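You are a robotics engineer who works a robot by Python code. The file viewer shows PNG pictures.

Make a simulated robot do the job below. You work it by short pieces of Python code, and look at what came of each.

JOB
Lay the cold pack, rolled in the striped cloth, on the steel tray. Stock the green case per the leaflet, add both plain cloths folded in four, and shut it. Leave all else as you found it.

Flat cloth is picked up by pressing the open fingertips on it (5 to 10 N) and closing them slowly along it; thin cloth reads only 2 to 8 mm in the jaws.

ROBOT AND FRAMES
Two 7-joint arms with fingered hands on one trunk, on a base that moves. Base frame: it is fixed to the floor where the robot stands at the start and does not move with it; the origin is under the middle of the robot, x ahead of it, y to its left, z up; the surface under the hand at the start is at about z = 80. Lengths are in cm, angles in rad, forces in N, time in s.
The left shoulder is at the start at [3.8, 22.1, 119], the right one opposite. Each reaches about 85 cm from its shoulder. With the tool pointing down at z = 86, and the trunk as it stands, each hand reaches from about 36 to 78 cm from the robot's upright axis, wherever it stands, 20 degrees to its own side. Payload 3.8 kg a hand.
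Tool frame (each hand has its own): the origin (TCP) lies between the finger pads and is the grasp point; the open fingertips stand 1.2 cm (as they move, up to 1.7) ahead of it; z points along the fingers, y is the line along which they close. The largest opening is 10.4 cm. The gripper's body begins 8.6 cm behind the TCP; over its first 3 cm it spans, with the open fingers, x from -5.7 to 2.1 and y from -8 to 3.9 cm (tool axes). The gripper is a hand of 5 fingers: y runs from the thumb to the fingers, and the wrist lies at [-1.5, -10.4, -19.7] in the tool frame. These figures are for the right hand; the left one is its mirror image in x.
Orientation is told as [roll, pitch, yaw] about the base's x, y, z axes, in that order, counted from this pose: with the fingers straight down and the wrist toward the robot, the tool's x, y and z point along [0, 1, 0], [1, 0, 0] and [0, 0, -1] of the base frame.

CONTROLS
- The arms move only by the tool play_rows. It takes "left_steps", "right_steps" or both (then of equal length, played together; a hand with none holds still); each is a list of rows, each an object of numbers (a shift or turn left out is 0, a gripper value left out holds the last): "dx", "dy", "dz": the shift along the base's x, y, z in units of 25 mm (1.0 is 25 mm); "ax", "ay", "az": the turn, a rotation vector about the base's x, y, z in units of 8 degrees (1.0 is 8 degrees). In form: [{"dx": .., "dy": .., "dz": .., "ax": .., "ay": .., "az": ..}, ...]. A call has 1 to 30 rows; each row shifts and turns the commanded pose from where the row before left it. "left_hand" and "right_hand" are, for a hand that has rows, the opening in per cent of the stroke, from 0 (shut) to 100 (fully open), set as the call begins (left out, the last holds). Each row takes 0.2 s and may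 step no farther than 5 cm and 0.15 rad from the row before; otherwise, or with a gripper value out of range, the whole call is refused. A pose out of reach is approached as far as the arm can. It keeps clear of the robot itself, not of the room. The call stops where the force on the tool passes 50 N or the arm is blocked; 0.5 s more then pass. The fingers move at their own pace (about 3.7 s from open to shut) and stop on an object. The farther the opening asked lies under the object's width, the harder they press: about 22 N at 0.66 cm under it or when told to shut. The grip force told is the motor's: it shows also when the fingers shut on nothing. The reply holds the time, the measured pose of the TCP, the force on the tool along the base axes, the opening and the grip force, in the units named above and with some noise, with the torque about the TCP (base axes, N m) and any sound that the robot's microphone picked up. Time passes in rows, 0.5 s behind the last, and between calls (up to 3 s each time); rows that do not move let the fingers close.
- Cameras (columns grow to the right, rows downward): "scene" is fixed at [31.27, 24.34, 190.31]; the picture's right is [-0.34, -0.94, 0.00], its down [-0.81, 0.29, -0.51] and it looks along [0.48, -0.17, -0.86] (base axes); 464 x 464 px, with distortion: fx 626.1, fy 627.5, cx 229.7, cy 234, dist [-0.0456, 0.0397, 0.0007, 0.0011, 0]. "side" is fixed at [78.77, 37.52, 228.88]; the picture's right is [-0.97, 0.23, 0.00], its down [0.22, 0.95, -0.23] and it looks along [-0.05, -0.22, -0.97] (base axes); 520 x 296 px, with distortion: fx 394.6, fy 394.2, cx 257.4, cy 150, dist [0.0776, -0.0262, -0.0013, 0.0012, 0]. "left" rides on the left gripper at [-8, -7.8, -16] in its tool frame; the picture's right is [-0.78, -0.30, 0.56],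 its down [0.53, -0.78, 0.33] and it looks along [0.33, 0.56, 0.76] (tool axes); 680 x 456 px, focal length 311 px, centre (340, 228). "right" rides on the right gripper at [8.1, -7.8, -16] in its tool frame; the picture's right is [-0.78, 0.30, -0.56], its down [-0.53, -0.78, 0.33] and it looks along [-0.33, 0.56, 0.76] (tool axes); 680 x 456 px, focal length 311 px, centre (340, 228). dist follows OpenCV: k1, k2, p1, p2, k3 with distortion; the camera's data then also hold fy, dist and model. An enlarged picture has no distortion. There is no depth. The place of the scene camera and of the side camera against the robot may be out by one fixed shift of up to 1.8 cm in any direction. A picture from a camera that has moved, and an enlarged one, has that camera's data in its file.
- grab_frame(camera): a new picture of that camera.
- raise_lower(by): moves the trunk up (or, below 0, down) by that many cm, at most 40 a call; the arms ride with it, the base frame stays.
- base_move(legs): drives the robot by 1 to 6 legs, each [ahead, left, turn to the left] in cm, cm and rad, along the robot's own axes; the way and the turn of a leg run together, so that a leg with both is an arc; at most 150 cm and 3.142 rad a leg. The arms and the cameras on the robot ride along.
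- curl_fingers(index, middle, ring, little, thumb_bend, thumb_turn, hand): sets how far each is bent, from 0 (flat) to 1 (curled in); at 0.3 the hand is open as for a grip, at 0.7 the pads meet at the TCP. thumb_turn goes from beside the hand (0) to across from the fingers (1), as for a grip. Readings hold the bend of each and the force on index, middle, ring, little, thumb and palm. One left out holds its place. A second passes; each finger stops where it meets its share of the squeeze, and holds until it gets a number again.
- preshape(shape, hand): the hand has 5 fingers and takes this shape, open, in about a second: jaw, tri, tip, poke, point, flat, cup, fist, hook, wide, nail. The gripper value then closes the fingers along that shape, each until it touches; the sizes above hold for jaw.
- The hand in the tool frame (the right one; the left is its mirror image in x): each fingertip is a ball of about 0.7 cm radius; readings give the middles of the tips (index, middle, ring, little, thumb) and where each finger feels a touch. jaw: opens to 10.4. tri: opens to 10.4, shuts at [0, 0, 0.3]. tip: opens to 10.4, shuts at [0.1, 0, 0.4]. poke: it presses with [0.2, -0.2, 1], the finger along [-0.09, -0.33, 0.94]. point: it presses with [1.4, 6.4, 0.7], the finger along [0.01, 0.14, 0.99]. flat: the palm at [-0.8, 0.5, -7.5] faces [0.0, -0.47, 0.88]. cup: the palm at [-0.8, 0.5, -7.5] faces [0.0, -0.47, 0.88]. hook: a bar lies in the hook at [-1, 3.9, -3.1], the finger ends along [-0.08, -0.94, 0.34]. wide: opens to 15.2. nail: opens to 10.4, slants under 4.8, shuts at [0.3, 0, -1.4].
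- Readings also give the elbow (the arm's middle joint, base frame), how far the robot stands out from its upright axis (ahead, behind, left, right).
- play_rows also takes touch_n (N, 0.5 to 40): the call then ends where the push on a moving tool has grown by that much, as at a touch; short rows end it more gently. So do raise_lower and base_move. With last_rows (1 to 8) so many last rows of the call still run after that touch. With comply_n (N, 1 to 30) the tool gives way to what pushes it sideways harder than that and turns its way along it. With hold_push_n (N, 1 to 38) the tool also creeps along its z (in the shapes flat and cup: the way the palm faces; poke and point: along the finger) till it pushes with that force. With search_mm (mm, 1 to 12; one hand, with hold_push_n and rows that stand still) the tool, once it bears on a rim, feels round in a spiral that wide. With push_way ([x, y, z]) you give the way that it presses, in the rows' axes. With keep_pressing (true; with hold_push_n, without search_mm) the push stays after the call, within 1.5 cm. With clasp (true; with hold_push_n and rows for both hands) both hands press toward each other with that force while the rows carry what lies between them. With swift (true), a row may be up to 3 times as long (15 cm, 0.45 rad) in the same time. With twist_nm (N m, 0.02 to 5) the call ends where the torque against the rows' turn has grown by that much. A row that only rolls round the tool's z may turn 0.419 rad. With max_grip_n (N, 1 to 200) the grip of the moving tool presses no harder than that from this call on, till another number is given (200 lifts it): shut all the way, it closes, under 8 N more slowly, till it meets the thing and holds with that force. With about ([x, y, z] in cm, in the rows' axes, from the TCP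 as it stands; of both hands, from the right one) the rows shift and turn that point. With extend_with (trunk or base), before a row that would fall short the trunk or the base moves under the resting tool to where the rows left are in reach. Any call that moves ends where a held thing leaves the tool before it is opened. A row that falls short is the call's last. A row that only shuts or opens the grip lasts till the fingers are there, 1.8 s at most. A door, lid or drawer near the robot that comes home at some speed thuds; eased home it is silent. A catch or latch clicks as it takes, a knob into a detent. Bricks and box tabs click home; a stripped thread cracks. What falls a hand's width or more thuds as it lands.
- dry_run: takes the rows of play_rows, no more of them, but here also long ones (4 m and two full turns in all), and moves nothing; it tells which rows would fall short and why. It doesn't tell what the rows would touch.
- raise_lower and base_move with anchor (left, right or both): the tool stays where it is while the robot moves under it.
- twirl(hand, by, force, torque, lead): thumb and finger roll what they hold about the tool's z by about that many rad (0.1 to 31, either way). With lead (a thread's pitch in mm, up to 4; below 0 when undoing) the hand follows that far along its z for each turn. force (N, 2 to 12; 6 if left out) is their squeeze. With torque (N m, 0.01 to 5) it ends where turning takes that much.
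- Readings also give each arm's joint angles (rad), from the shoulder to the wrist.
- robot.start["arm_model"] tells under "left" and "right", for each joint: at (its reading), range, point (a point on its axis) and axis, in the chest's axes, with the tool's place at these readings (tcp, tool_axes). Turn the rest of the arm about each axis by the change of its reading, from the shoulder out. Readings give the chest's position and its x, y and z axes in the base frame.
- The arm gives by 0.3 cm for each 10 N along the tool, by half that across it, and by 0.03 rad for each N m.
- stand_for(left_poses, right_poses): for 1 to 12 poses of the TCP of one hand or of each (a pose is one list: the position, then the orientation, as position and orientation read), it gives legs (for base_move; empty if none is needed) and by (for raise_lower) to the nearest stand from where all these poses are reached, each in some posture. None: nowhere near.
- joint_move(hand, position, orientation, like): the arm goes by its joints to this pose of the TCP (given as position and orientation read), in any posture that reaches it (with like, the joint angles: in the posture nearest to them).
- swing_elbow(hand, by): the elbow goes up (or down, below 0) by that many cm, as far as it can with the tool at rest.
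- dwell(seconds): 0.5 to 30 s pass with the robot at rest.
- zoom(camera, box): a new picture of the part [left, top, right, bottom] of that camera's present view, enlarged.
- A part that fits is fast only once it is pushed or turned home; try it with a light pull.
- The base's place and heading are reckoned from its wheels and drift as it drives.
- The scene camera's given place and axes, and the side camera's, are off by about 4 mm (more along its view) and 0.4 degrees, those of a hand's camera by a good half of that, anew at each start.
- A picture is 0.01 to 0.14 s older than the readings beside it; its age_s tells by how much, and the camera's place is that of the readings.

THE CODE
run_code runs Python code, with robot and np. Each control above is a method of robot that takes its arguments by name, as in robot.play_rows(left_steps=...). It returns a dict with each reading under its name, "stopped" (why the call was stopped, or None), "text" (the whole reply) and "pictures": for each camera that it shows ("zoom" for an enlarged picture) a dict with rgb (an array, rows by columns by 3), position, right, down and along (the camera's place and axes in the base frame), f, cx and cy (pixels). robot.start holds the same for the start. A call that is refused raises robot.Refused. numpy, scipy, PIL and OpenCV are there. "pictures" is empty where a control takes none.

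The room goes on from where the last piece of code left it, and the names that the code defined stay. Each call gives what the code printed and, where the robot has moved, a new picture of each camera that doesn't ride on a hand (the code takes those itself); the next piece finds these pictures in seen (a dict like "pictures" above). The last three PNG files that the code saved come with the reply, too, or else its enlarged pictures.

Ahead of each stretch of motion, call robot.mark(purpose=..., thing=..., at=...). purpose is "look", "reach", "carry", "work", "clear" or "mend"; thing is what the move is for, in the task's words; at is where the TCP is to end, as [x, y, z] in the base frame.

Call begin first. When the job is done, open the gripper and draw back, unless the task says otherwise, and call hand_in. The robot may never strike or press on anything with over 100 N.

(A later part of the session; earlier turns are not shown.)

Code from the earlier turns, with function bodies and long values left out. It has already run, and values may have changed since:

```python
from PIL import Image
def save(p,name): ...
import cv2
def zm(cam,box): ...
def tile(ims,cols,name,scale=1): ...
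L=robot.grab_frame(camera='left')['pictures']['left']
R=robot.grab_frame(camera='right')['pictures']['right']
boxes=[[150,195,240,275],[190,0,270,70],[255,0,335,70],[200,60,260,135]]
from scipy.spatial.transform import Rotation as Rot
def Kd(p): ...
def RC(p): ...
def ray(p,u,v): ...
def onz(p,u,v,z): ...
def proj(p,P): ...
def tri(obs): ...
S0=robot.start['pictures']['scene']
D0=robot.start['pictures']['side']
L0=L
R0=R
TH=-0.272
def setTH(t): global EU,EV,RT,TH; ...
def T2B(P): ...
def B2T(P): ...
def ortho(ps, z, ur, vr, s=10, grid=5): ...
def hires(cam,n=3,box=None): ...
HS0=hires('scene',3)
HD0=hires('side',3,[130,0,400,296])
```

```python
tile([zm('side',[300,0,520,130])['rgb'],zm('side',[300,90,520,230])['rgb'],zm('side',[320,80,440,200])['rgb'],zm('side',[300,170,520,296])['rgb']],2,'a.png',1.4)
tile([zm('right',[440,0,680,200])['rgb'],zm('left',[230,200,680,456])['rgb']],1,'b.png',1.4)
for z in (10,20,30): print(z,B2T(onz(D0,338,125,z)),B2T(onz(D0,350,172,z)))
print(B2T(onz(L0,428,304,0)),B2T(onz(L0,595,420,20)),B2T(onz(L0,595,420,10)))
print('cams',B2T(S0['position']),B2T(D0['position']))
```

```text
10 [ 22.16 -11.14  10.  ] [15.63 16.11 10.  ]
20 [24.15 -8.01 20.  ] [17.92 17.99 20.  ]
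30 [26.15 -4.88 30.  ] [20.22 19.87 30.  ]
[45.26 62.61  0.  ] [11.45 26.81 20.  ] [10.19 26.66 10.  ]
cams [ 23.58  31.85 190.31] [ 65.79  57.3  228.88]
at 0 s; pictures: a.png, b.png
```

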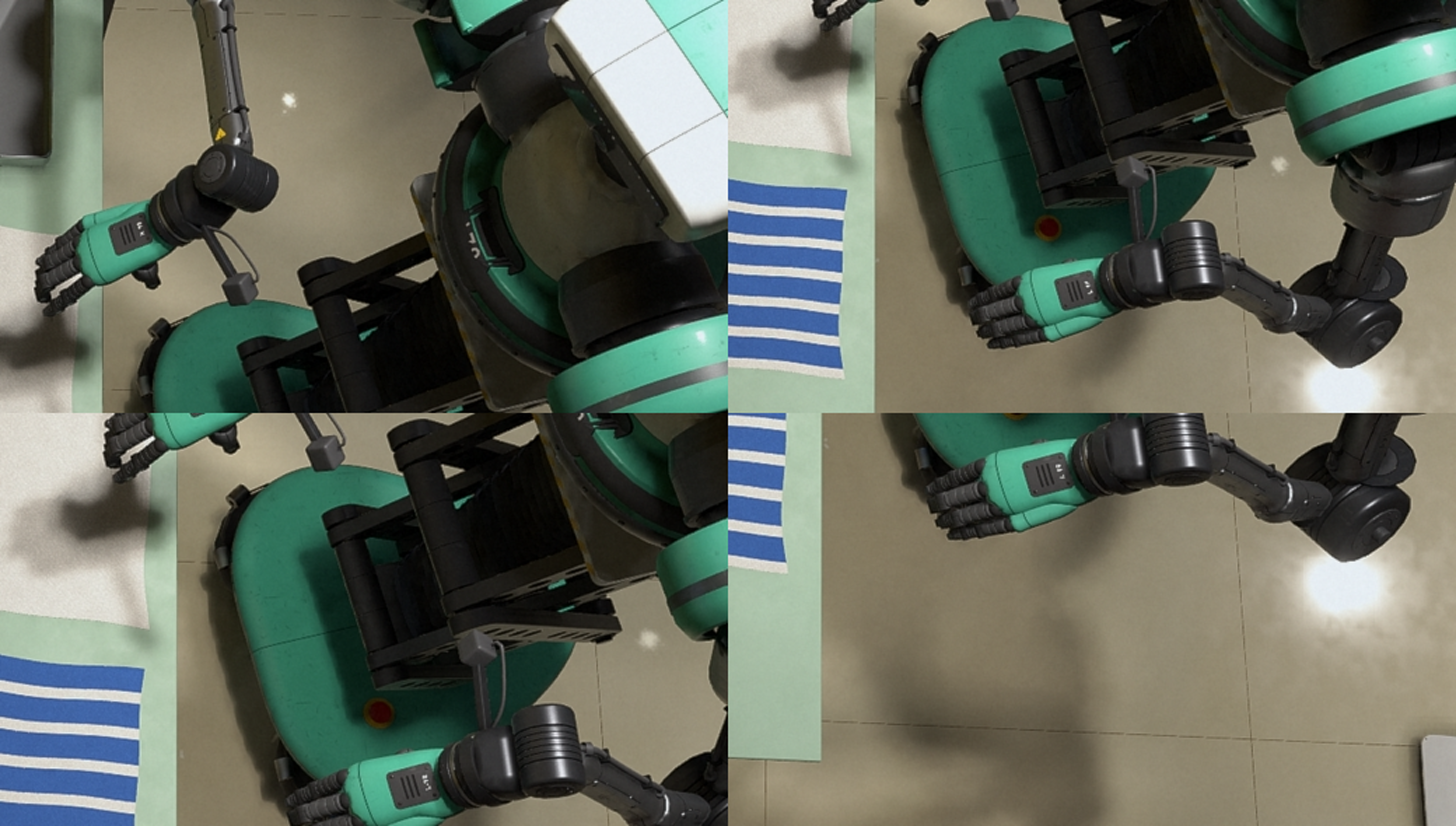

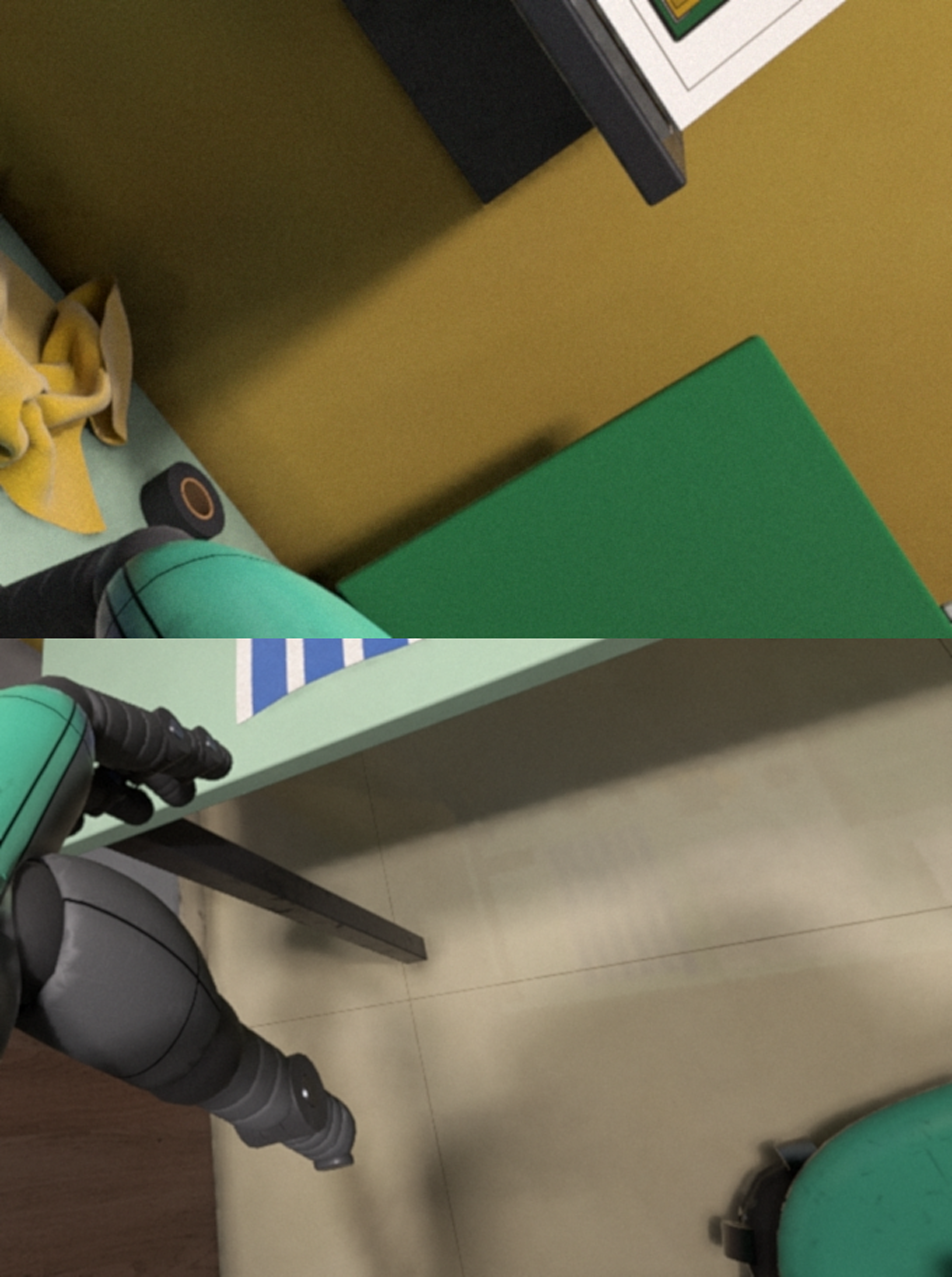

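```python
from scipy.optimize import least_squares
import copy
AM=robot.start['arm_model']
R_DOWN=np.array([[0,1,0],[1,0,0],[0,0,-1.]]).T
def rpy2R(o): return Rot.from_euler('xyz',o).as_matrix()@R_DOWN
def R2rpy(R): return Rot.from_matrix(R@R_DOWN.T).as_euler('xyz')
def rodr(a,t):
    K=np.array([[0,-a[2],a[1]],[a[2],0,-a[0]],[-a[1],a[0],0]]); return np.eye(3)+np.sin(t)*K+(1-np.cos(t))*K@K
_M={}
for h in ('left','right'):
    m=AM[h]; ax=np.array(m['axis']); ax/=np.linalg.norm(ax,axis=1)[:,None]
    U,_,Vt=np.linalg.svd(np.array(m['tool_axes']).T)
    _M[h]=(np.array(m['at']),np.array(m['point']),ax,np.array(m['tcp']),U@Vt,np.array(m['range']))
def fk(h,q,chest=None):
    at,pt,ax,tcp,Rt,rg=_M[h]
    R=np.eye(3) if chest is None else chest[1].copy(); t=np.zeros(3) if chest is None else chest[0].copy()
    P=[];A=[]
    for i in range(7):
        P.append(R@pt[i]+t); A.append(R@ax[i])
        Ri=rodr(ax[i],q[i]-at[i]); t=t+R@(pt[i]-Ri@pt[i]); R=R@Ri
    return R@tcp+t,R@Rt,np.array(P),np.array(A)
def chest_of(r): return np.array(r['chest position'],float),np.array(r['chest axes'],float).T
st=robot.start
for h in ('left','right'):
    p,Rr,P,A=fk(h,st[h+'_joint angles'],chest_of(st)); print(p,st[h+'_position'],R2rpy(Rr),P[3],st[h+'_elbow'],P[5],P[6])
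# bundle adjustment from table-plane points
def o2px(p,x,y,s,z=80): return proj(p,T2B([110-y/s,75-x/s,z]))[0]
obs={'sFL':[('scene',333.5,322),('side',343.5,342),('left',233,226)],
'sFR':[('scene',629.5,323),('side',637,344),('right',426,211)],
'sNL':[('scene',325,761),('side',333,778),('left',225,509)],
'sNR':[('scene',620.5,762),('side',626.5,780),('left',417,511),('right',419,500)],
'wFL':[('scene',695,424),('side',702,444),('right',470,278)],
'wFR':[('scene',1035,438),('side',1040,459)],
'wNL':[('scene',675,767),('side',681,786),('left',453,514),('right',455,504)],
'tBL':[('scene',80,83),('side',91,101)]}
C0={'scene':S0,'side':D0,'left':L0,'right':R0}
OB=[(n,c,o2px(C0[c],x,y,12 if c in('scene','side') else 8)) for n,l in obs.items() for c,x,y in l]
def adj(p,dt,dr):
    q=dict(p); Rm=Rot.from_rotvec(dr).as_matrix()
    q['position']=np.array(p['position'])+dt
    for k in('right','down','along'): q[k]=Rm@np.array(p[k])
    return q
names=list(obs); cams=list(C0)
def res(x):
    sh=x[:3]; zt=x[3]; cp=x[4:28].reshape(4,6); pts=x[28:].reshape(-1,2); r=[sh/1.0,[(zt-80)/0.5]]
    cs={}
    for i,c in enumerate(cams):
        fx=c in('scene','side')
        cs[c]=adj(C0[c],cp[i,:3]+(sh if fx else 0),cp[i,3:]); r+= [cp[i,:3]/(0.3 if fx else 0.3),cp[i,3:]/(0.005 if fx else 0.005)]
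    for n,c,uv in OB:
        P=np.r_[pts[names.index(n)],zt+(0 if n[0]=='t' else 0.15)]
        r.append((proj(cs[c],P)[0]-uv)/(0.4 if c in('scene','side') else 0.8))
    return np.concatenate(r)
x0=np.r_[0,0,0,80,np.zeros(24),np.concatenate([onz(S0,*[uv for m,c,uv in OB if m==n and c=='scene'][0],80)[:2] for n in names])]
sol=least_squares(res,x0); x=sol.x
print(sol.cost,x[:4]); print(np.round(x[4:28].reshape(4,6)*[1,1,1,57.3,57.3,57.3],2))
for n,p in zip(names,x[28:].reshape(-1,2)): print(n,B2T(np.r_[p,x[3]]))
CAL={'scene':(x[4:7]+x[:3],x[7:10]),'side':(x[10:13]+x[:3],x[13:16])}
```

```text
[37.48 28.87 95.93] [37.56, 28.9, 95.86] [-0.    0.01 -0.  ] [ 3.11 38.94 94.93] [3.12, 38.89, 94.88] [ 27.2   30.46 115.73] [ 30.48  30.43 111.31]
[46.17 -7.77 98.16] [46.18, -7.73, 98.16] [-0.   -0.   -0.01] [ 26.28 -40.62 115.24] [26.3, -40.61, 115.3] [ 35.69  -9.17 117.87] [ 39.    -9.19 113.48]
6.040353548188319 [ 0.83 -0.6  -0.94 79.68]
[[-0.07 -0.08 -0.13 -0.02  0.12 -0.19]
 [ 0.14  0.03  0.05 -0.04 -0.29  0.07]
 [ 0.29 -0.11  0.21 -0.09 -0.23  0.08]
 [-0.36  0.16 -0.01  0.05  0.14  0.14]]
sFL [83.34 46.3  79.68]
sFR [83.19 21.9  79.68]
sNL [47.14 47.14 79.68]
sNR [46.99 22.76 79.68]
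wFL [74.86 16.48 79.68]
wFR [ 73.63 -11.57  79.68]
wNL [46.54 18.23 79.68]
tBL [103.26  67.23  79.68]
at 0 s; pictures: none, as the robot has not moved
```

```python
def cal(p,cam): return adj(p,*CAL[cam])
Sc=cal(S0,'scene'); Dc=cal(D0,'side')
def t2(a,b):
    X,e=tri([(Sc,*o2px(S0,*a,12)),(Dc,*o2px(D0,*b,12))]); return B2T(X),e
print('spray top',t2((138,113),(194,222)))
print('orange top',t2((314,113),(335,160)))
print('red top',t2((978,268),(987,307)))
print('pack C',t2((290,337),(306,370)), 'pack K',t2((172,334),(190,367)))
print('shelf L top',t2((284,45),(393,292)))
print('case NL top',t2((1082,428),(1093,484)))
print('case NL bot',t2((1050,462),(1057,482)))
print('hinge L',t2((1153,143),(1163,204)))
print('C of CLOTHS',t2((1122,328),(1127,352)))
ZT=79.7
def sp(a,z): return B2T(onz(Sc,*o2px(S0,*a,12),z))
def dp(a,z): return B2T(onz(Dc,*o2px(D0,*a,12),z))
print('tray', dp((1134,545),ZT),dp((1148,548),ZT+2),dp((1148,742),ZT+2),dp((1420,742),ZT+2))
print('front edge',dp((91,822),ZT),dp((1400,822),ZT))
print('lid top L',dp((1247,55),107),dp((1247,55),109), B2T(tri([(Dc,*o2px(D0,1247,55,12)),(Sc,444,91)])[0]))
print('shelf R', B2T(tri([(Sc,401,164),(R0,*proj(R0,onz(R0,440+240*652/952,200*204/638,105))[0])])[0]))
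z1=zm('right',[440,0,680,200]); 
print('shelf R2',[B2T(tri([(Sc,401,166),(z1,a/1.4,b/1.4)])[0]) for a,b in [(652,204),(686,183)]])
print('lid TL',B2T(tri([(Sc,444,91),(z1,757/1.4,336/1.4)])[0]))
for z in (60,70,80): print('knee',z,B2T(onz(Dc,392,88,z)),B2T(onz(Dc,399,122,z)))
```

```text
spray top (array([90.75, 58.45, 93.98]), [0.07, 0.07])
orange top (array([97.46, 47.24, 84.3 ]), [0.04, 0.04])
red top (array([85.85, -5.79, 82.96]), [0.02, 0.02])
pack C (array([80.71, 49.48, 82.51]), [0.02, 0.02]) pack K (array([80.93, 58.94, 82.62]), [0.0, 0.0])
shelf L top (array([ 83.23,  45.12, 110.51]), [0.11, 0.11])
case NL top (array([ 71.37, -12.59,  86.55]), [0.0, 0.0])
case NL bot (array([ 71.74, -12.95,  79.63]), [0.05, 0.05])
hinge L (array([ 93.6 , -18.29,  86.29]), [0.01, 0.01])
C of CLOTHS (array([ 82.51, -18.62,  80.13]), [0.03, 0.03])
tray [ 66.53 -19.36  79.7 ] [ 66.29 -19.48  81.7 ] [ 50.42 -19.45  81.7 ] [ 50.45 -41.7   81.7 ]
front edge [43.45 67.14 79.7 ] [ 43.6  -41.37  79.7 ]
lid top L [ 99.81 -13.   107.  ] [ 99.27 -11.84 109.  ] [ 99.76 -12.86 107.16]
shelf R [ 82.04  -0.9  110.25]
shelf R2 [array([ 82.52,  -0.59, 109.13]), array([ 81.78,  -0.31, 110.15])]
lid TL [ 99.07 -12.64 107.85]
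knee 60 [ 10.41 -13.59  60.  ] [ 7.86  2.24 60.  ]
knee 70 [13.77 -9.39 70.  ] [11.37  5.5  70.  ]
knee 80 [17.14 -5.19 80.  ] [14.89  8.76 80.  ]
at 0 s; pictures: 055_zoom.png
```

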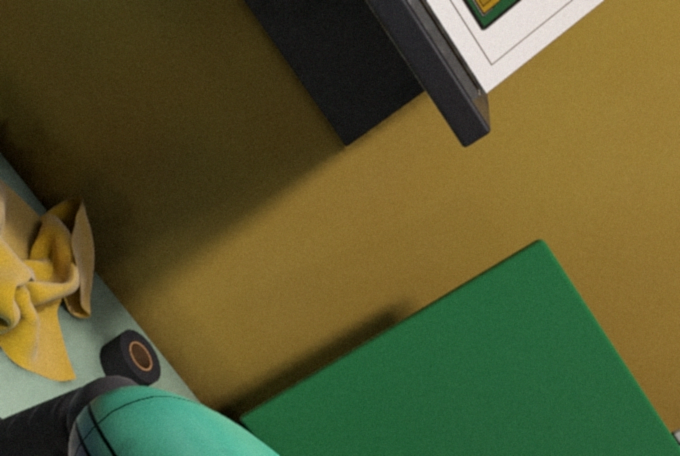

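```python
for nm,a,b in [('upper',(388.1,84.9),(401.4,140.6)),('lower',(368.7,111),(382.3,157.4))]:
    for z in (40,50,60,70,80,90): print(nm,z,onz(Dc,*a,z),onz(Dc,*b,z))
r=robot.dry_run(left_steps=[dict(dx=10,dy=0,dz=-4)]); print(r['text']); print(r.keys())
r=robot.dry_run(left_steps=[dict(dx=22,dy=1,dz=-5)]); print(r['text'])
print(robot.stand_for(left_poses=[list(T2B([81,54,82]))+[0,0,TH],list(T2B([49,44,81]))+[0,0,TH-0.5]],right_poses=[list(T2B([81,25,81]))+[0,0,TH+0.5],list(T2B([49,25,81]))+[0,0,TH+0.5]]))
```

```text
upper 40 [ -0.98 -24.23  40.  ] [ 1.41  4.95 40.  ]
upper 50 [  3.32 -20.97  50.  ] [ 5.57  6.66 50.  ]
upper 60 [  7.61 -17.72  60.  ] [ 9.74  8.36 60.  ]
upper 70 [ 11.9  -14.46  70.  ] [13.91 10.06 70.  ]
upper 80 [ 16.2  -11.21  80.  ] [18.08 11.76 80.  ]
upper 90 [20.49 -7.95 90.  ] [22.24 13.46 90.  ]
lower 40 [ 12.27 -13.24  40.  ] [12.77 10.88 40.  ]
lower 50 [ 15.86 -10.57  50.  ] [16.33 12.27 50.  ]
lower 60 [19.45 -7.9  60.  ] [19.89 13.65 60.  ]
lower 70 [23.04 -5.23 70.  ] [23.45 15.04 70.  ]
lower 80 [26.63 -2.56 80.  ] [27.02 16.43 80.  ]
lower 90 [30.22  0.11 90.  ] [30.58 17.81 90.  ]
every row is in reach
left fingertips at the last pose, as now bent (base frame): [[68.3, 28.3, 85.6], [68.4, 30.0, 85.5], [68.5, 31.7, 85.9], [68.3, 33.2, 87.8], [56.6, 28.9, 85.7]]
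dict_keys(['stopped', 'text', 'every row is in reach', 'left fingertips at the last pose, as now bent (base frame)', 'pictures'])
left hand would fall short: row 1 (row 1: the arm is stretched; short by 18.6 cm and 0.0 rad; no clear posture reaches the last pose from here; it does with the base 20.0 cm ahead and 0.0 to the left and the trunk moved by -15.0; with extend_with the robot looks for a place from which the rows are in reach)
left fingertips at the last pose, as now bent (base frame): [[98.3, 30.8, 83.1], [98.4, 32.5, 83.0], [98.5, 34.2, 83.4], [98.3, 35.7, 85.3], [86.6, 31.4, 83.2]]
{'stopped': None, 'text': 'legs: [[22.5, 7.5, 0.0]]\nby: -10.0', 'legs': [[22.5, 7.5, 0.0]], 'by': -10.0, 'pictures': {}}
at 0 s; pictures: scene, side
```

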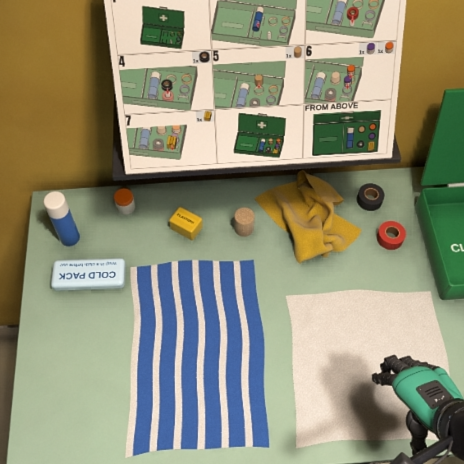

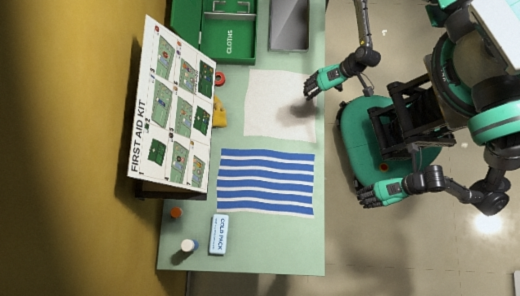

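```python
tile([ortho([Dc,L0],0,(-60,130),(-110,170),4,20)],1,'a.png')
tile([zm('left',[0,60,340,300])['rgb'],zm('left',[180,220,380,456])['rgb']],1,'b.png',1.3)
for px in [(331,385),(331,455),(315,270),(240,440),(0,277),(90,300),(0,0),(250,165)]:
    print(px,B2T(onz(L0,*px,0)))
```

```text
(331, 385) [ 22.12 107.35   0.  ]
(331, 455) [ -0.59 109.33   0.  ]
(315, 270) [ 70.86 112.32   0.  ]
(240, 440) [  3.57 158.53   0.  ]
(0, 277) [229.68 777.61   0.  ]
(90, 300) [108.15 368.11   0.  ]
(0, 0) [-1671.26 -1607.52     0.  ]
(250, 165) [157.06 161.84   0.  ]
at 0 s; pictures: a.png, b.png
```

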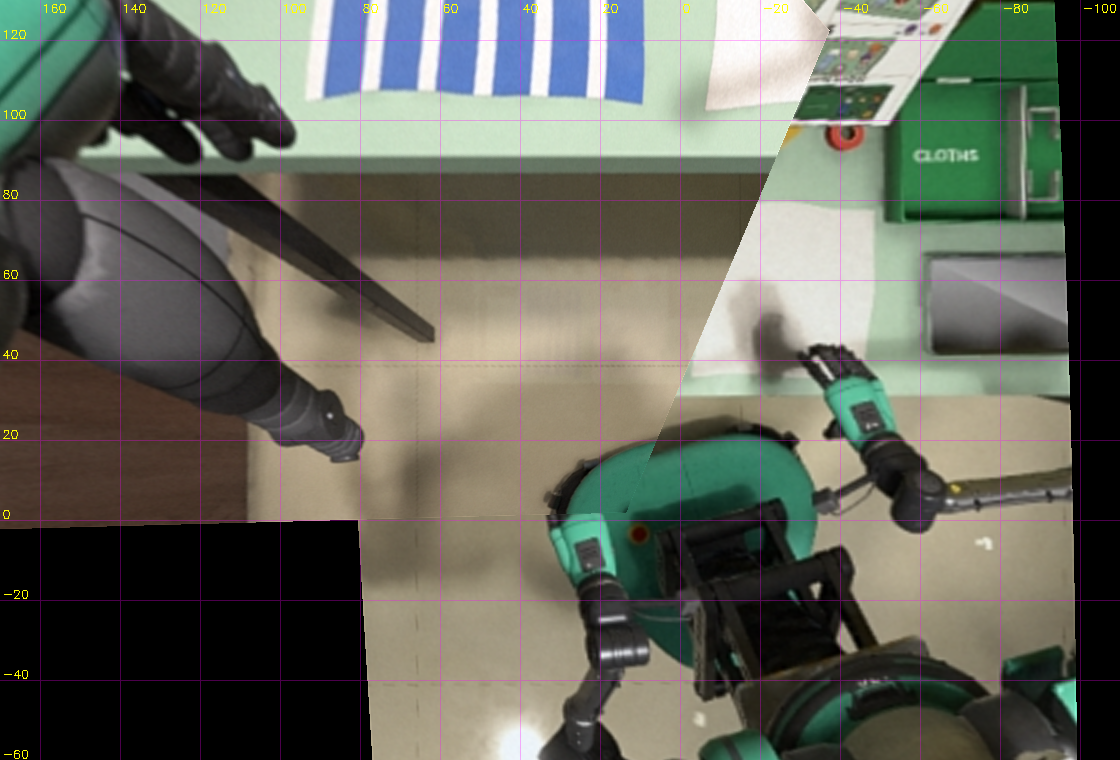

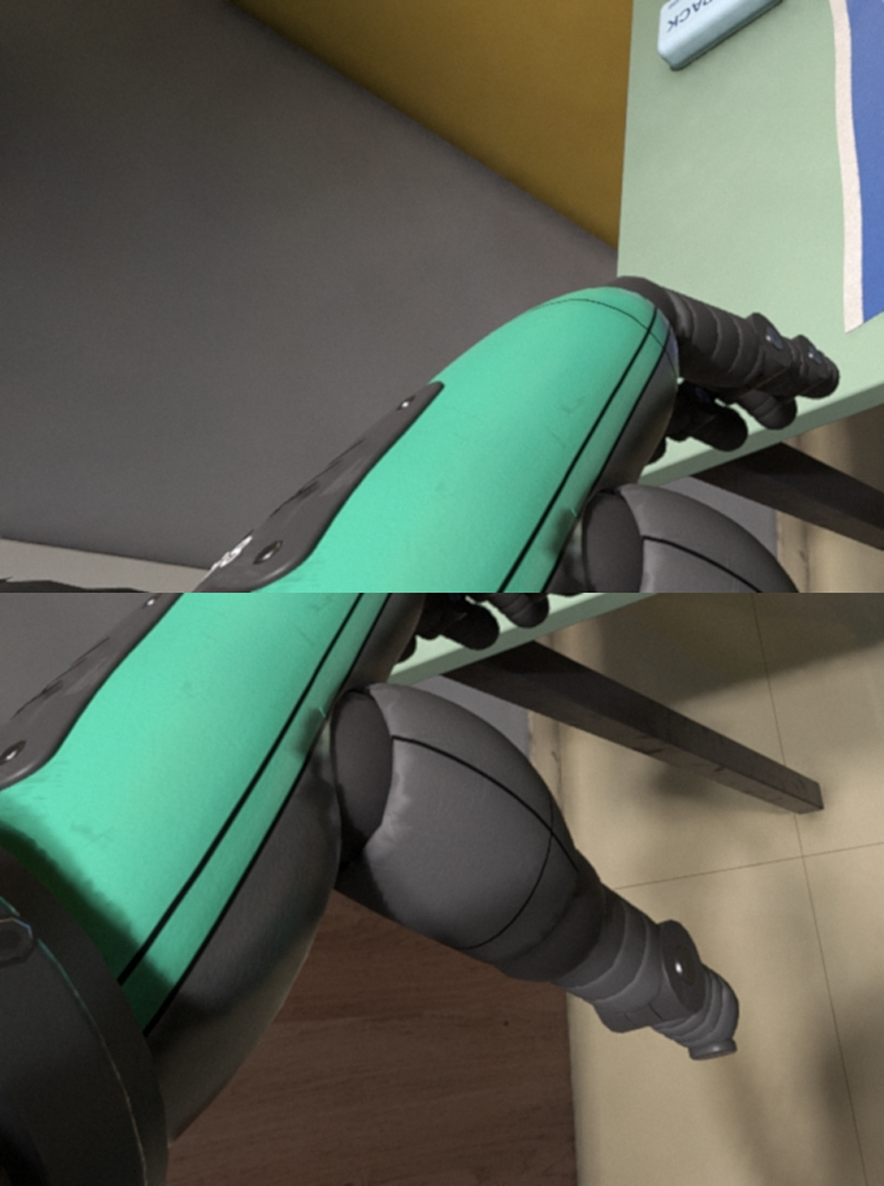

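```python
D2R=np.pi/180
def RTool(yaw=0,pitch=0,roll=0):
    # table-frame orientation in degrees: pitch>0 leans the fingers toward tool y (ahead); roll about the finger-closing line; then yaw
    return rodr(np.array([0,0,1.]),TH+yaw*D2R)@rodr(np.array([0,1.,0]),-pitch*D2R)@rodr(np.array([1.,0,0]),roll*D2R)@R_DOWN
def lean(R,du=0,dv=0):
    # lean the fingers toward +u (du) and +v (dv), degrees
    return Rot.from_rotvec((-EV*du+EU*dv)*D2R).as_matrix()@R
def chest_at(u,v,z=119.33,hd=0,pit=0.0976,fw=-0.06):
    Rz=rodr(np.array([0,0,1.]),TH+hd*D2R)
    return T2B([u,v,z])+Rz@np.array([fw,0.24*0,0]),Rz@rodr(np.array([0,1.,0]),pit)
def ik(h,p,R,q0,chest,it=60,wq=0.0):
    rg=_M[h][5]; q=np.array(q0,float).copy(); mid=rg.mean(1); half=(rg[:,1]-rg[:,0])/2
    for i in range(it):
        pp,RR,P,A=fk(h,q,chest)
        e=np.r_[(p-pp)/30,Rot.from_matrix(R@RR.T).as_rotvec()]
        J=np.vstack([np.cross(A,pp-P).T/30,A.T])
        W=np.ones(7)
        for _ in range(3):
            Jw=J*W; dq=W*(Jw.T@np.linalg.solve(Jw@Jw.T+1e-3*np.eye(6),e))
            if wq:
                g=-wq*((q-mid)/half)**5; N=np.eye(7)-np.linalg.pinv(J,1e-2)@J; dq=dq+N@g
            bad=((q+dq>rg[:,1])|(q+dq<rg[:,0]))&(W>0.5)
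            if not bad.any(): break
            W[bad]=0.05
        s=min(1,0.3/max(1e-9,np.abs(dq).max())); q=np.clip(q+s*dq,rg[:,0],rg[:,1])
        if np.abs(dq).max()<2e-4: break
    pp,RR,P,A=fk(h,q,chest)
    return q,np.linalg.norm(p-pp),np.linalg.norm(Rot.from_matrix(R@RR.T).as_rotvec()),P
QN={'left':np.array([0.6,0.6,-0.4,1.6,0.7,-1.3,0.6]),'right':np.array([0.6,0.6,-0.4,1.6,0.7,-1.3,0.6])}
def chk(h,pT,R,chest,q0=None,nm=''):
    q,ep,er,P=ik(h,T2B(pT),R,QN[h] if q0 is None else q0,chest,120,0.3)
    rg=_M[h][5]; mg=np.minimum(q-rg[:,0],rg[:,1]-q)
    print(nm,h,np.array(pT),'err %.1f %.2f'%(ep,er),'q',q,'margin %.2f j%d'%(mg.min(),mg.argmin()+1),'elb',B2T(P[3]).round(),'wr',B2T(P[5]).round())
    return q
for ub,zc in [(13,119.3),(15,119.3),(13,112)]:
    ch=chest_at(ub,35,zc); print(ub,zc)
    chk('left',[80.8,54.3,81.5],RTool(0),ch)
    chk('left',[80.8,54.3,81.5],RTool(0,10),ch)
    chk('left',[69,34.5,81.5],RTool(0,0),ch)
    chk('left',[80,44,80.7],RTool(-30),ch)
    chk('left',[80,44,80.7],lean(RTool(-60),15),ch)
    chk('left',[50,44,80.7],RTool(-30),ch)
    chk('left',[50,44,80.7],RTool(-80),ch)
    chk('left',[77,44,82],lean(RTool(-80),-20),ch)
```

```text
13 119.3
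 left [80.8 54.3 81.5] err 0.0 0.00 q [ 1.    0.43 -0.88  1.07  0.58 -0.98  0.52] margin 0.84 j2 elb [ 40.  67. 103.] wr [ 70.  56. 101.]
 left [80.8 54.3 81.5] err 0.0 0.00 q [ 0.84  0.47 -0.78  1.24  0.36 -0.87  0.61] margin 0.87 j2 elb [ 37.  68. 100.] wr [67. 56. 99.]
 left [69.  34.5 81.5] err 0.0 0.00 q [ 0.99  0.3  -1.21  1.47  0.35 -1.29  1.11] margin 0.70 j2 elb [ 40.  63. 102.] wr [ 59.  36. 101.]
 left [80.  44.  80.7] err 0.0 0.00 q [ 1.08  0.3  -0.98  0.92  0.94 -0.86 -0.07] margin 0.70 j2 elb [ 42.  63. 104.] wr [ 72.  51. 100.]
 left [80.  44.  80.7] err 0.0 0.00 q [ 0.98  0.33 -0.84  0.94  1.21 -0.8  -0.91] margin 0.73 j2 elb [ 40.  64. 103.] wr [71. 54. 99.]
 left [50.  44.  80.7] err 0.0 0.00 q [ 0.35  0.88 -0.86  2.27  0.39 -1.11  0.6 ] margin 0.24 j4 elb [ 24.  78. 100.] wr [ 42.  51. 100.]
 left [50.  44.  80.7] err 0.0 0.00 q [ 0.58  0.92 -0.91  2.04  1.26 -1.01 -0.59] margin 0.48 j4 elb [ 28.  79. 102.] wr [ 50.  55. 100.]
 left [77 44 82] err 4.5 0.11 q [ 1.38  0.15 -1.44  0.35  2.05 -1.32 -1.22] margin 0.32 j4 elb [ 45.  58. 111.] wr [ 77.  55. 102.]
15 119.3
 left [80.8 54.3 81.5] err 0.0 0.00 q [ 0.94  0.49 -0.88  1.21  0.56 -1.02  0.57] margin 0.90 j2 elb [ 40.  69. 103.] wr [ 70.  56. 101.]
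 left [80.8 54.3 81.5] err 0.0 0.00 q [ 0.77  0.51 -0.75  1.35  0.33 -0.91  0.64] margin 0.91 j2 elb [ 37.  70. 100.] wr [67. 56. 99.]
 left [69.  34.5 81.5] err 0.0 0.00 q [ 0.95  0.33 -1.21  1.56  0.32 -1.34  1.13] margin 0.67 j6 elb [ 41.  64. 101.] wr [ 59.  36. 101.]
 left [80.  44.  80.7] err 0.0 0.00 q [ 1.02  0.36 -0.97  1.07  0.88 -0.9   0.01] margin 0.76 j2 elb [ 42.  65. 103.] wr [ 72.  51. 100.]
 left [80.  44.  80.7] err 0.0 0.00 q [ 0.92  0.39 -0.84  1.09  1.16 -0.81 -0.82] margin 0.79 j2 elb [ 41.  66. 102.] wr [71. 54. 99.]
 left [50.  44.  80.7] err 0.0 0.00 q [ 0.29  0.9  -0.86  2.33  0.35 -1.12  0.63] margin 0.18 j4 elb [ 25.  79. 100.] wr [ 42.  51. 100.]
 left [50.  44.  80.7] err 0.0 0.00 q [ 0.52  0.95 -0.9   2.11  1.23 -0.99 -0.56] margin 0.41 j4 elb [ 28.  80. 103.] wr [ 50.  55. 100.]
 left [77 44 82] err 3.2 0.08 q [ 1.36  0.15 -1.4   0.35  2.01 -1.35 -1.22] margin 0.32 j4 elb [ 47.  58. 111.] wr [ 79.  55. 102.]
13 112
 left [80.8 54.3 81.5] err 0.0 0.00 q [ 1.13  0.52 -0.97  1.2   0.69 -1.11  0.57] margin 0.90 j6 elb [41. 70. 99.] wr [ 70.  56. 101.]
 left [80.8 54.3 81.5] err 0.0 0.00 q [ 0.95  0.55 -0.81  1.37  0.46 -1.03  0.63] margin 0.95 j2 elb [38. 70. 96.] wr [67. 56. 99.]
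 left [69.  34.5 81.5] err 0.0 0.00 q [ 1.26  0.37 -1.38  1.58  0.59 -1.36  1.22] margin 0.64 j6 elb [ 43.  65. 101.] wr [ 59.  36. 101.]
 left [80.  44.  80.7] err 0.0 0.00 q [ 1.17  0.37 -1.01  1.07  0.98 -1.    0.03] margin 0.78 j2 elb [ 42.  65. 100.] wr [ 72.  51. 100.]
 left [80.  44.  80.7] err 0.0 0.00 q [ 1.06  0.41 -0.86  1.11  1.19 -0.92 -0.75] margin 0.81 j2 elb [41. 67. 97.] wr [71. 54. 99.]
 left [50.  44.  80.7] err 0.0 0.00 q [ 0.7   1.01 -1.02  2.41  0.59 -1.21  0.75] margin 0.11 j4 elb [28. 80. 98.] wr [ 42.  51. 100.]
 left [50.  44.  80.7] err 0.0 0.00 q [ 0.77  1.   -0.95  2.16  1.38 -1.07 -0.47] margin 0.36 j4 elb [29. 80. 99.] wr [ 50.  55. 100.]
 left [77 44 82] err 3.4 0.08 q [ 1.48  0.11 -1.42  0.28  2.05 -1.45 -1.19] margin 0.24 j4 elb [ 46.  57. 107.] wr [ 78.  55. 102.]
at 0 s; pictures: none, as the robot has not moved
```

```python
from scipy.interpolate import PchipInterpolator
from scipy.spatial.transform import Slerp
ST=dict(robot.start)
def upd(r):
    global ST
    ST={**ST,**{k:v for k,v in r.items() if k!='pictures'}}; return r
def pose(h): return B2T(ST[h+'_position']),rpy2R(ST[h+'_orientation'])
def tips(h):
    p,R=pose(h); return p+B2T(np.array(ST[h+'_fingertips'])@R.T)
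def show(r=None,hs=('left','right')):
    if r is not None and r.get('stopped'): print('STOPPED:',r['stopped'])
    if r is not None:
        known=('clock','left_','right_','trunk travel','robot x','stands out','chest ')
        for l in r['text'].split('\n'):
            if not l.startswith(known): print('  >',l)
    for h in hs:
        p,R=pose(h)
        print(h,p,'z',B2T(R[:,2]),'y',B2T(R[:,1]),'F',B2T(ST[h+'_contact_force']),'w',ST[h+'_grip_width'],'gf',ST[h+'_grip_force'],ST[h+'_finger forces'])
        print('    q',np.array(ST[h+'_joint angles']),'elb',B2T(ST[h+'_elbow']).round())
    b=ST['robot x, y, heading']; print('t',ST['clock'],'base',B2T([b[0],b[1],0])[:2],'hd %.1f'%((b[2]-TH)/D2R),'chest',B2T(ST['chest position']))
def mark(purpose,thing,at): robot.mark(purpose=purpose,thing=thing,at=[round(float(a),1) for a in T2B(at)])
def seglen(start,wps,v,w):
    P=[start[0]]+[np.array(a[0],float) for a in wps]; Rs=[start[1]]
    for a in wps: Rs.append(Rs[-1] if a[1] is None else a[1])
    s=[max(np.linalg.norm(P[i+1]-P[i])/v,np.linalg.norm(Rot.from_matrix(Rs[i+1]@Rs[i].T).as_rotvec())/w,1e-3)*(wps[i][2] if len(wps[i])>2 else 1) for i in range(len(wps))]
    return np.array(P),Rs,np.array(s)
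def sample(P,Rs,s,n,ramp=1.5):
    S=np.r_[0,np.cumsum(s)]; S/=S[-1]
    t=(np.arange(n)+0.5); vel=np.minimum(1,np.minimum(t,n-t)/ramp); tt=np.r_[0,np.cumsum(vel)]; tt=np.clip(tt/tt[-1],0,1)
    pp=PchipInterpolator(S,P)(tt); RR=Slerp(S,Rot.from_matrix(np.array(Rs)))(tt).as_matrix()
    return pp,RR
def torows(pp,RR):
    rows=[]
    for i in range(len(pp)-1):
        d=T2B(pp[i+1]-pp[i])/2.5; a=Rot.from_matrix(RR[i+1]@RR[i].T).as_rotvec()/(8*D2R)
        rows.append(dict(zip(('dx','dy','dz','ax','ay','az'),[round(float(x),4) for x in np.r_[d,a]])))
    return rows
def plan(left=None,right=None,v=3.2,w=0.11,n=None,start=None):
    D={h:seglen((start or {}).get(h,pose(h)),x,v,w) for h,x in (('left',left),('right',right)) if x}
    if len(D)==2 and len(left)==len(right):
        s=np.maximum(D['left'][2],D['right'][2]); D={h:(d[0],d[1],s) for h,d in D.items()}
    if n is None: n=int(np.ceil(max(d[2].sum() for d in D.values())+1.4))
    while True:
        out={h:sample(*d,n) for h,d in D.items()}
        ok=all(np.linalg.norm(np.diff(pp,axis=0),axis=1).max()<4.9 and max(np.linalg.norm(Rot.from_matrix(RR[i+1]@RR[i].T).as_rotvec()) for i in range(n))<0.147 for pp,RR in out.values())
        if ok: return out
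        n+=1
def go(left=None,right=None,v=3.2,w=0.11,n=None,dry=False,hold=0,pre=0,quiet=False,**kw):
    out=plan(left,right,v,w,n); rows={h+'_steps':[{}]*pre+torows(*o)+[{}]*hold for h,o in out.items()}
    N=len(next(iter(rows.values())))
    if dry:
        if N>30: rows={h+'_steps':torows(*o) for h,o in plan(left,right,v*3,w*3,None).items()} if False else {h+'_steps':torows(o[0][::2] if len(o[0])%2 else np.r_[o[0][::2],o[0][-1:]],o[1][::2] if len(o[0])%2 else np.r_[o[1][::2],o[1][-1:]]) for h,o in out.items()}
        r=robot.dry_run(**rows); print(N,'rows;',[l for l in r['text'].split('\n') if 'fingertips at' not in l]); return r
    k=int(np.ceil(N/30)); m=int(np.ceil(N/k))
    for i in range(k):
        r=upd(robot.play_rows(**{a:b[i*m:(i+1)*m] for a,b in rows.items()},**kw))
        if r['stopped']: break
    if not quiet: show(r,list(out))
    return r
def still(hs,n,**kw):
    r=upd(robot.play_rows(**{h+'_steps':[{'dx':0}]*n for h in hs},**kw)); show(r,hs); return r
def leg_to(u,v,hd=0,frm=None):
    b=frm or ST['robot x, y, heading']; th=TH+hd*D2R-b[2]
    d=T2B([u,v,0])[:2]-np.array(b[:2]); a=-(b[2]+th/2)
    d=np.array([[np.cos(a),-np.sin(a)],[np.sin(a),np.cos(a)]])@d/np.sinc(th/2/np.pi)
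    return [float(d[0]),float(d[1]),float(th)]
def grab(c):
    p=robot.grab_frame(camera=c)['pictures'][c]
    return cal(p,c) if c in CAL else p
def zc(c,box):
    p=zm(c,[float(b) for b in box]); return cal(p,c) if c in CAL else p
def hi(c,ur,vr,z=80,n=1):
    p=grab(c); H,W=p['rgb'].shape[:2]
    uv=proj(p,T2B([[u,v,z] for u in ur for v in vr])); b=[max(0,uv[:,0].min()),max(0,uv[:,1].min()),min(W,uv[:,0].max()),min(H,uv[:,1].max())]
    if b[2]-b[0]<8 or b[3]-b[1]<8: return [p]
    return [p]+[cal(q,c) if c in CAL else q for q in hires(c,n,b)]
def top(c,ur,vr,z=79.8,s=20,grid=2,n=1): return ortho(hi(c,ur,vr,z,n),z,ur,vr,s,grid)
print(leg_to(16,34))
mark('reach','cold pack',[53,63,96])
r=upd(robot.base_move(legs=[leg_to(16,34)])); show(r)
L1=grab('left'); R1=grab('right')
tile([L1['rgb'],R1['rgb']],1,'a.png',1.3)
tile([top(c,(42,104),(15,68),s=12,grid=5,n=2) for c in ('scene','side','left','right')],2,'b.png')
```

```text
[20.55916924314703, 31.885372310164076, -0.27]
left [53.04 64.54 95.9 ] z [-0.01 -0.   -1.  ] y [ 1.    0.01 -0.01] F [ 0.   0.  -0.2] w 10.37 gf 0.0 [0.1, 0.0, 0.1, 0.1, 0.0, 0.1]
    q [-0.05  0.58  0.29  2.51  0.63 -1.71  0.31] elb [19. 74. 95.]
right [62.08 28.   98.17] z [ 0. -0. -1.] y [1. 0. 0.] F [0.  0.  0.1] w 10.37 gf 0.1 [0.0, 0.0, 0.0, 0.1, 0.0, 0.1]
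    q [ 1.49  0.78 -1.42  2.17  0.84 -1.53  1.36] elb [ 43.  -5. 115.]
t 3.1 base [16.02 35.28] hd 0.5 chest [ 15.64  35.24 119.34]
at 3 s; pictures: scene, side, a.png, b.png
```

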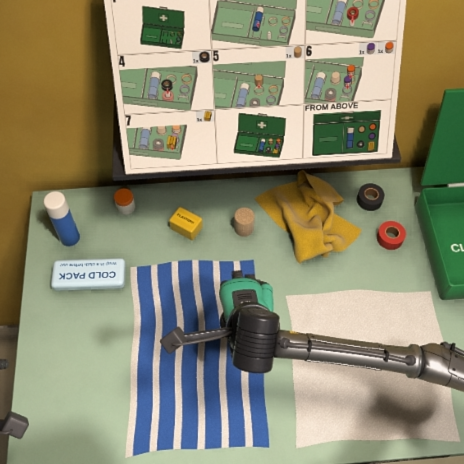

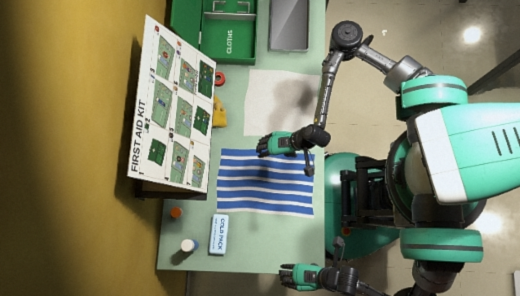

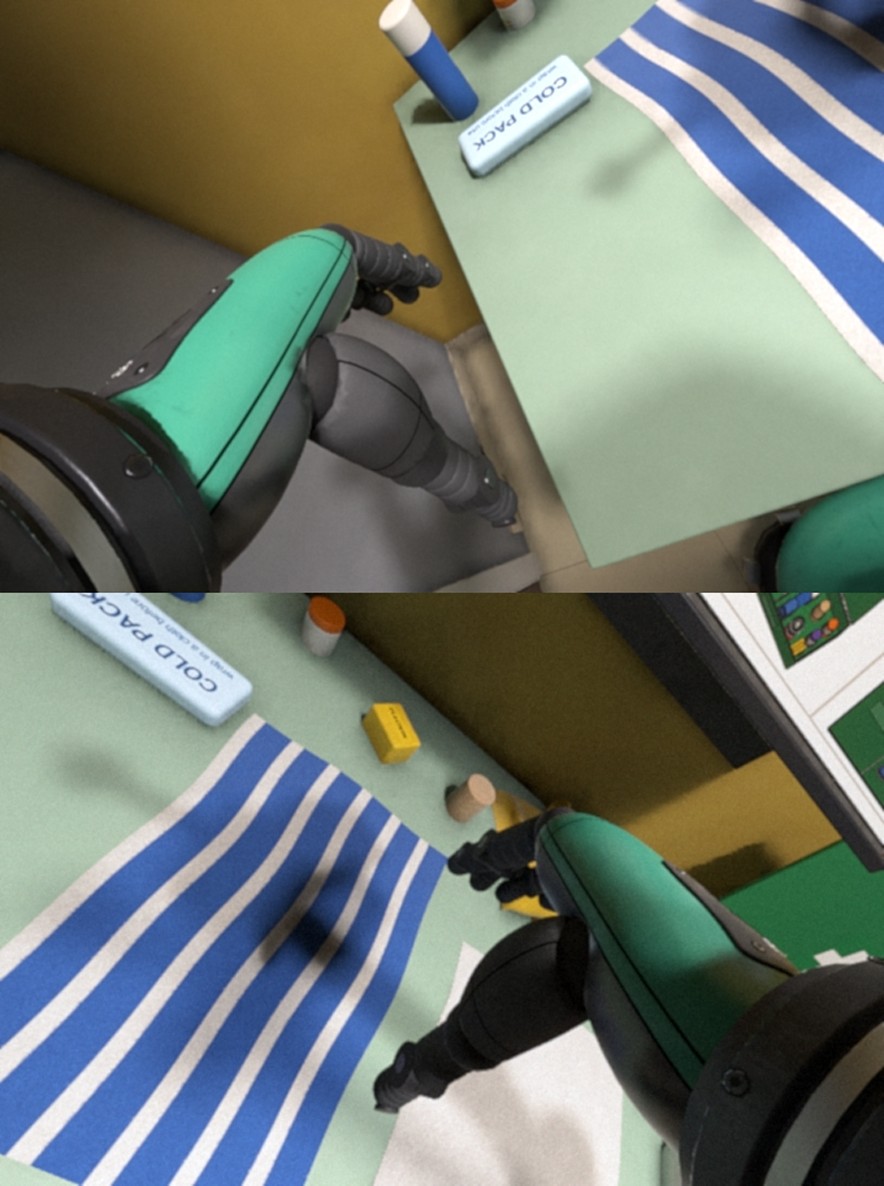

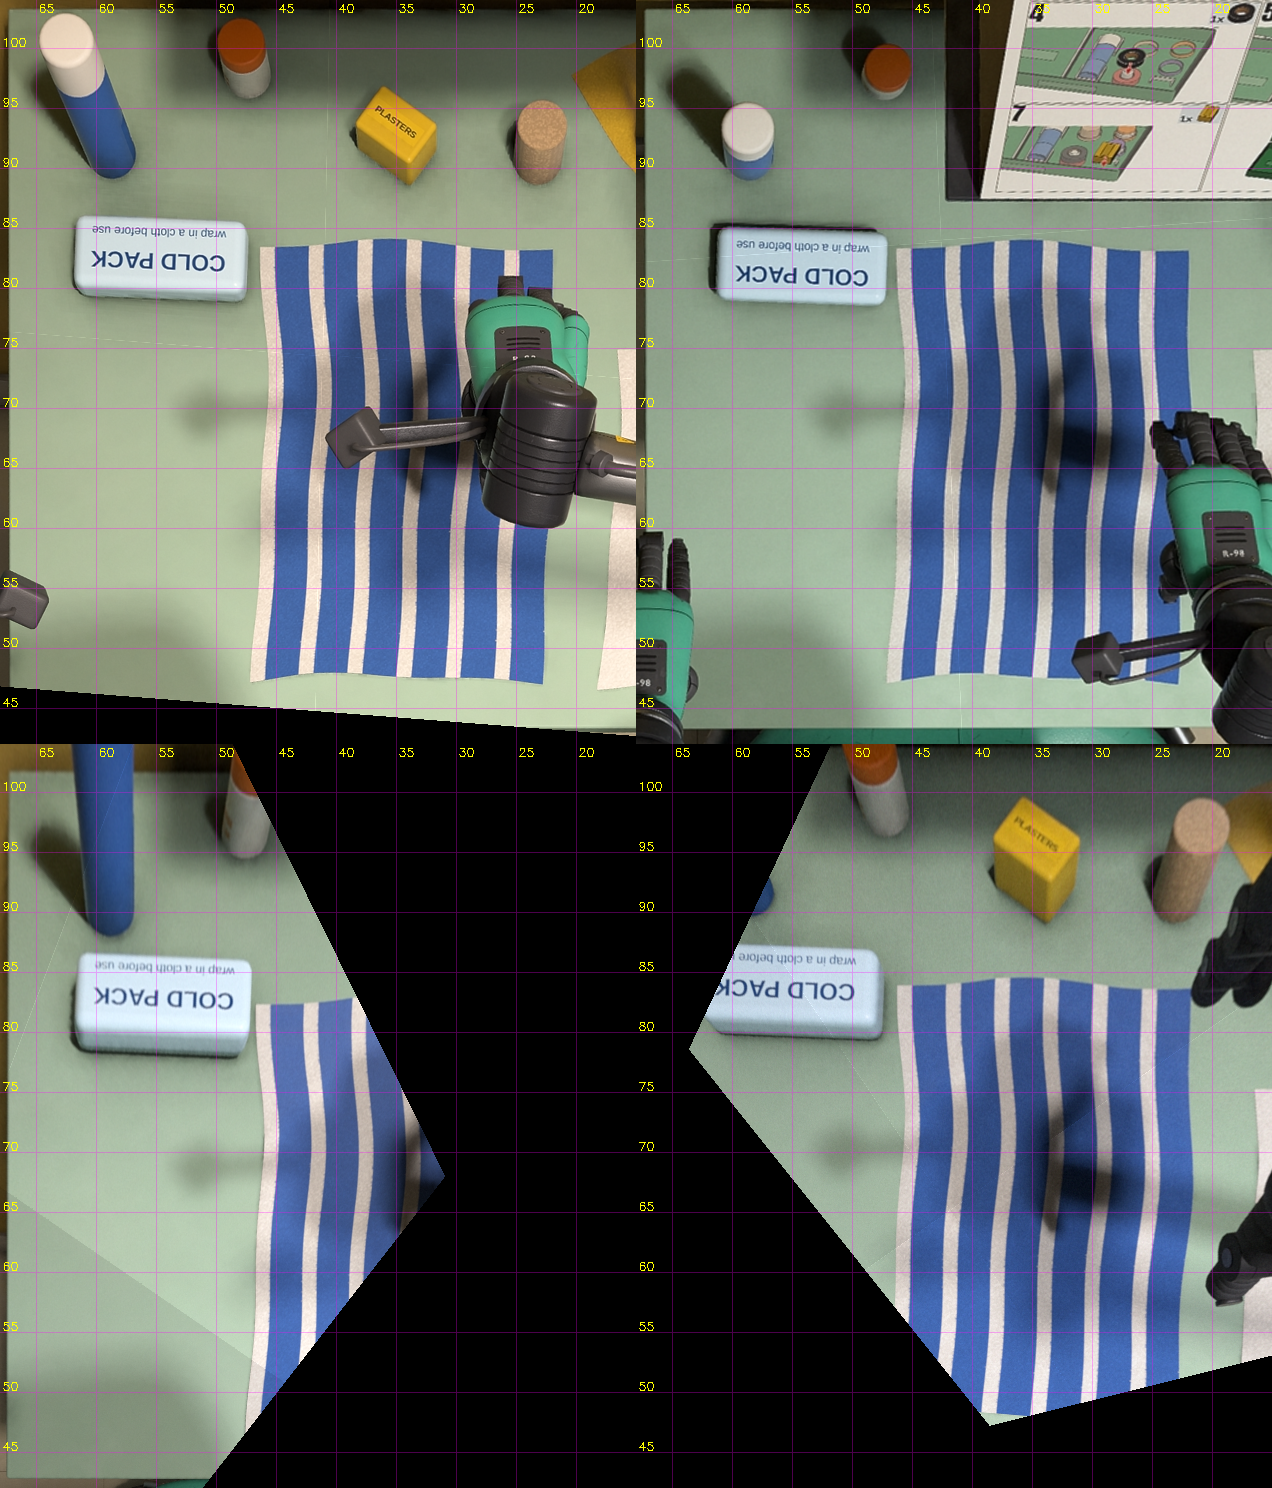

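```python
RP=RTool(-1.6,5)
Lw=[([73,56,93],RTool(-1.6,4)),([81.0,54,86.0],RP)]
Rw=[([67,19,96],RTool(12)),([72,15,93],RTool(25))]
go(left=Lw,right=Rw,dry=True)
mark('reach','cold pack',[81.3,54,81.3])
r=go(left=Lw,right=Rw,left_hand=80,right_hand=38)
print(tips('left')); print(ST['right_fingertips'])
def overlay(p,pts,col=(255,0,0),rad=3):
    im=np.ascontiguousarray(np.asarray(p['rgb']).astype(np.uint8).copy())
    for uv in proj(p,T2B(np.atleast_2d(pts))): cv2.circle(im,(int(round(uv[0])),int(round(uv[1]))),rad,col,1)
    return im
def around(c,pT,half):
    p=grab(c); uv=proj(p,T2B(pT))[0]; d=np.linalg.norm(T2B(pT)-p['position']); k=half*p['f']/d; H,W=p['rgb'].shape[:2]
    return zc(c,[max(0,uv[0]-k),max(0,uv[1]-k),min(W,uv[0]+k),min(H,uv[1]+k)])
L2=grab('left')
tile([overlay(L2,tips('left')),overlay(around('side',[83,55,85],14),tips('left')),overlay(around('scene',[83,55,85],14),tips('left')),top('left',(72,94),(42,68),z=79.8,s=20)],2,'a.png',1.2)
```

```text
12 rows; ['every row is in reach']
  > left joints allow a turn about the tool's z of: [1.396, -1.571]
  > right joints allow a turn about the tool's z of: [3.142, -2.094]
left [81.01 53.99 86.01] z [ 0.08 -0.01 -1.  ] y [ 1.   -0.02  0.08] F [-0.24 -0.27 -0.1 ] w 8.38 gf 0.1 [0.1, 0.0, 0.0, 0.1, 0.0, 0.1]
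    q [ 0.73  0.29 -0.41  1.38  0.27 -1.17  0.32] elb [38. 65. 98.]
right [72.   14.98 93.05] z [-0.  0. -1.] y [ 0.91  0.42 -0.  ] F [ 0.05 -0.19  0.  ] w 4.01 gf 0.0 [0.0, 0.0, 0.0, 0.0, 0.0, 0.1]
    q [ 1.4   1.04 -1.41  1.77  1.2  -0.91  0.37] elb [ 37. -10. 115.]
t 5.9 base [16.01 35.27] hd 0.5 chest [ 15.63  35.28 119.44]
[[85.95 53.27 86.  ]
 [85.86 55.02 86.03]
 [86.17 56.58 86.37]
 [85.82 58.09 87.8 ]
 [76.1  54.1  85.19]]
[[0.58, 2.66, 0.39], [-1.09, 2.71, 0.33], [-2.75, 2.88, -0.03], [-4.34, 2.94, -1.16], [-0.02, -2.69, 0.28]]
at 6 s; pictures: scene, side, a.png
```

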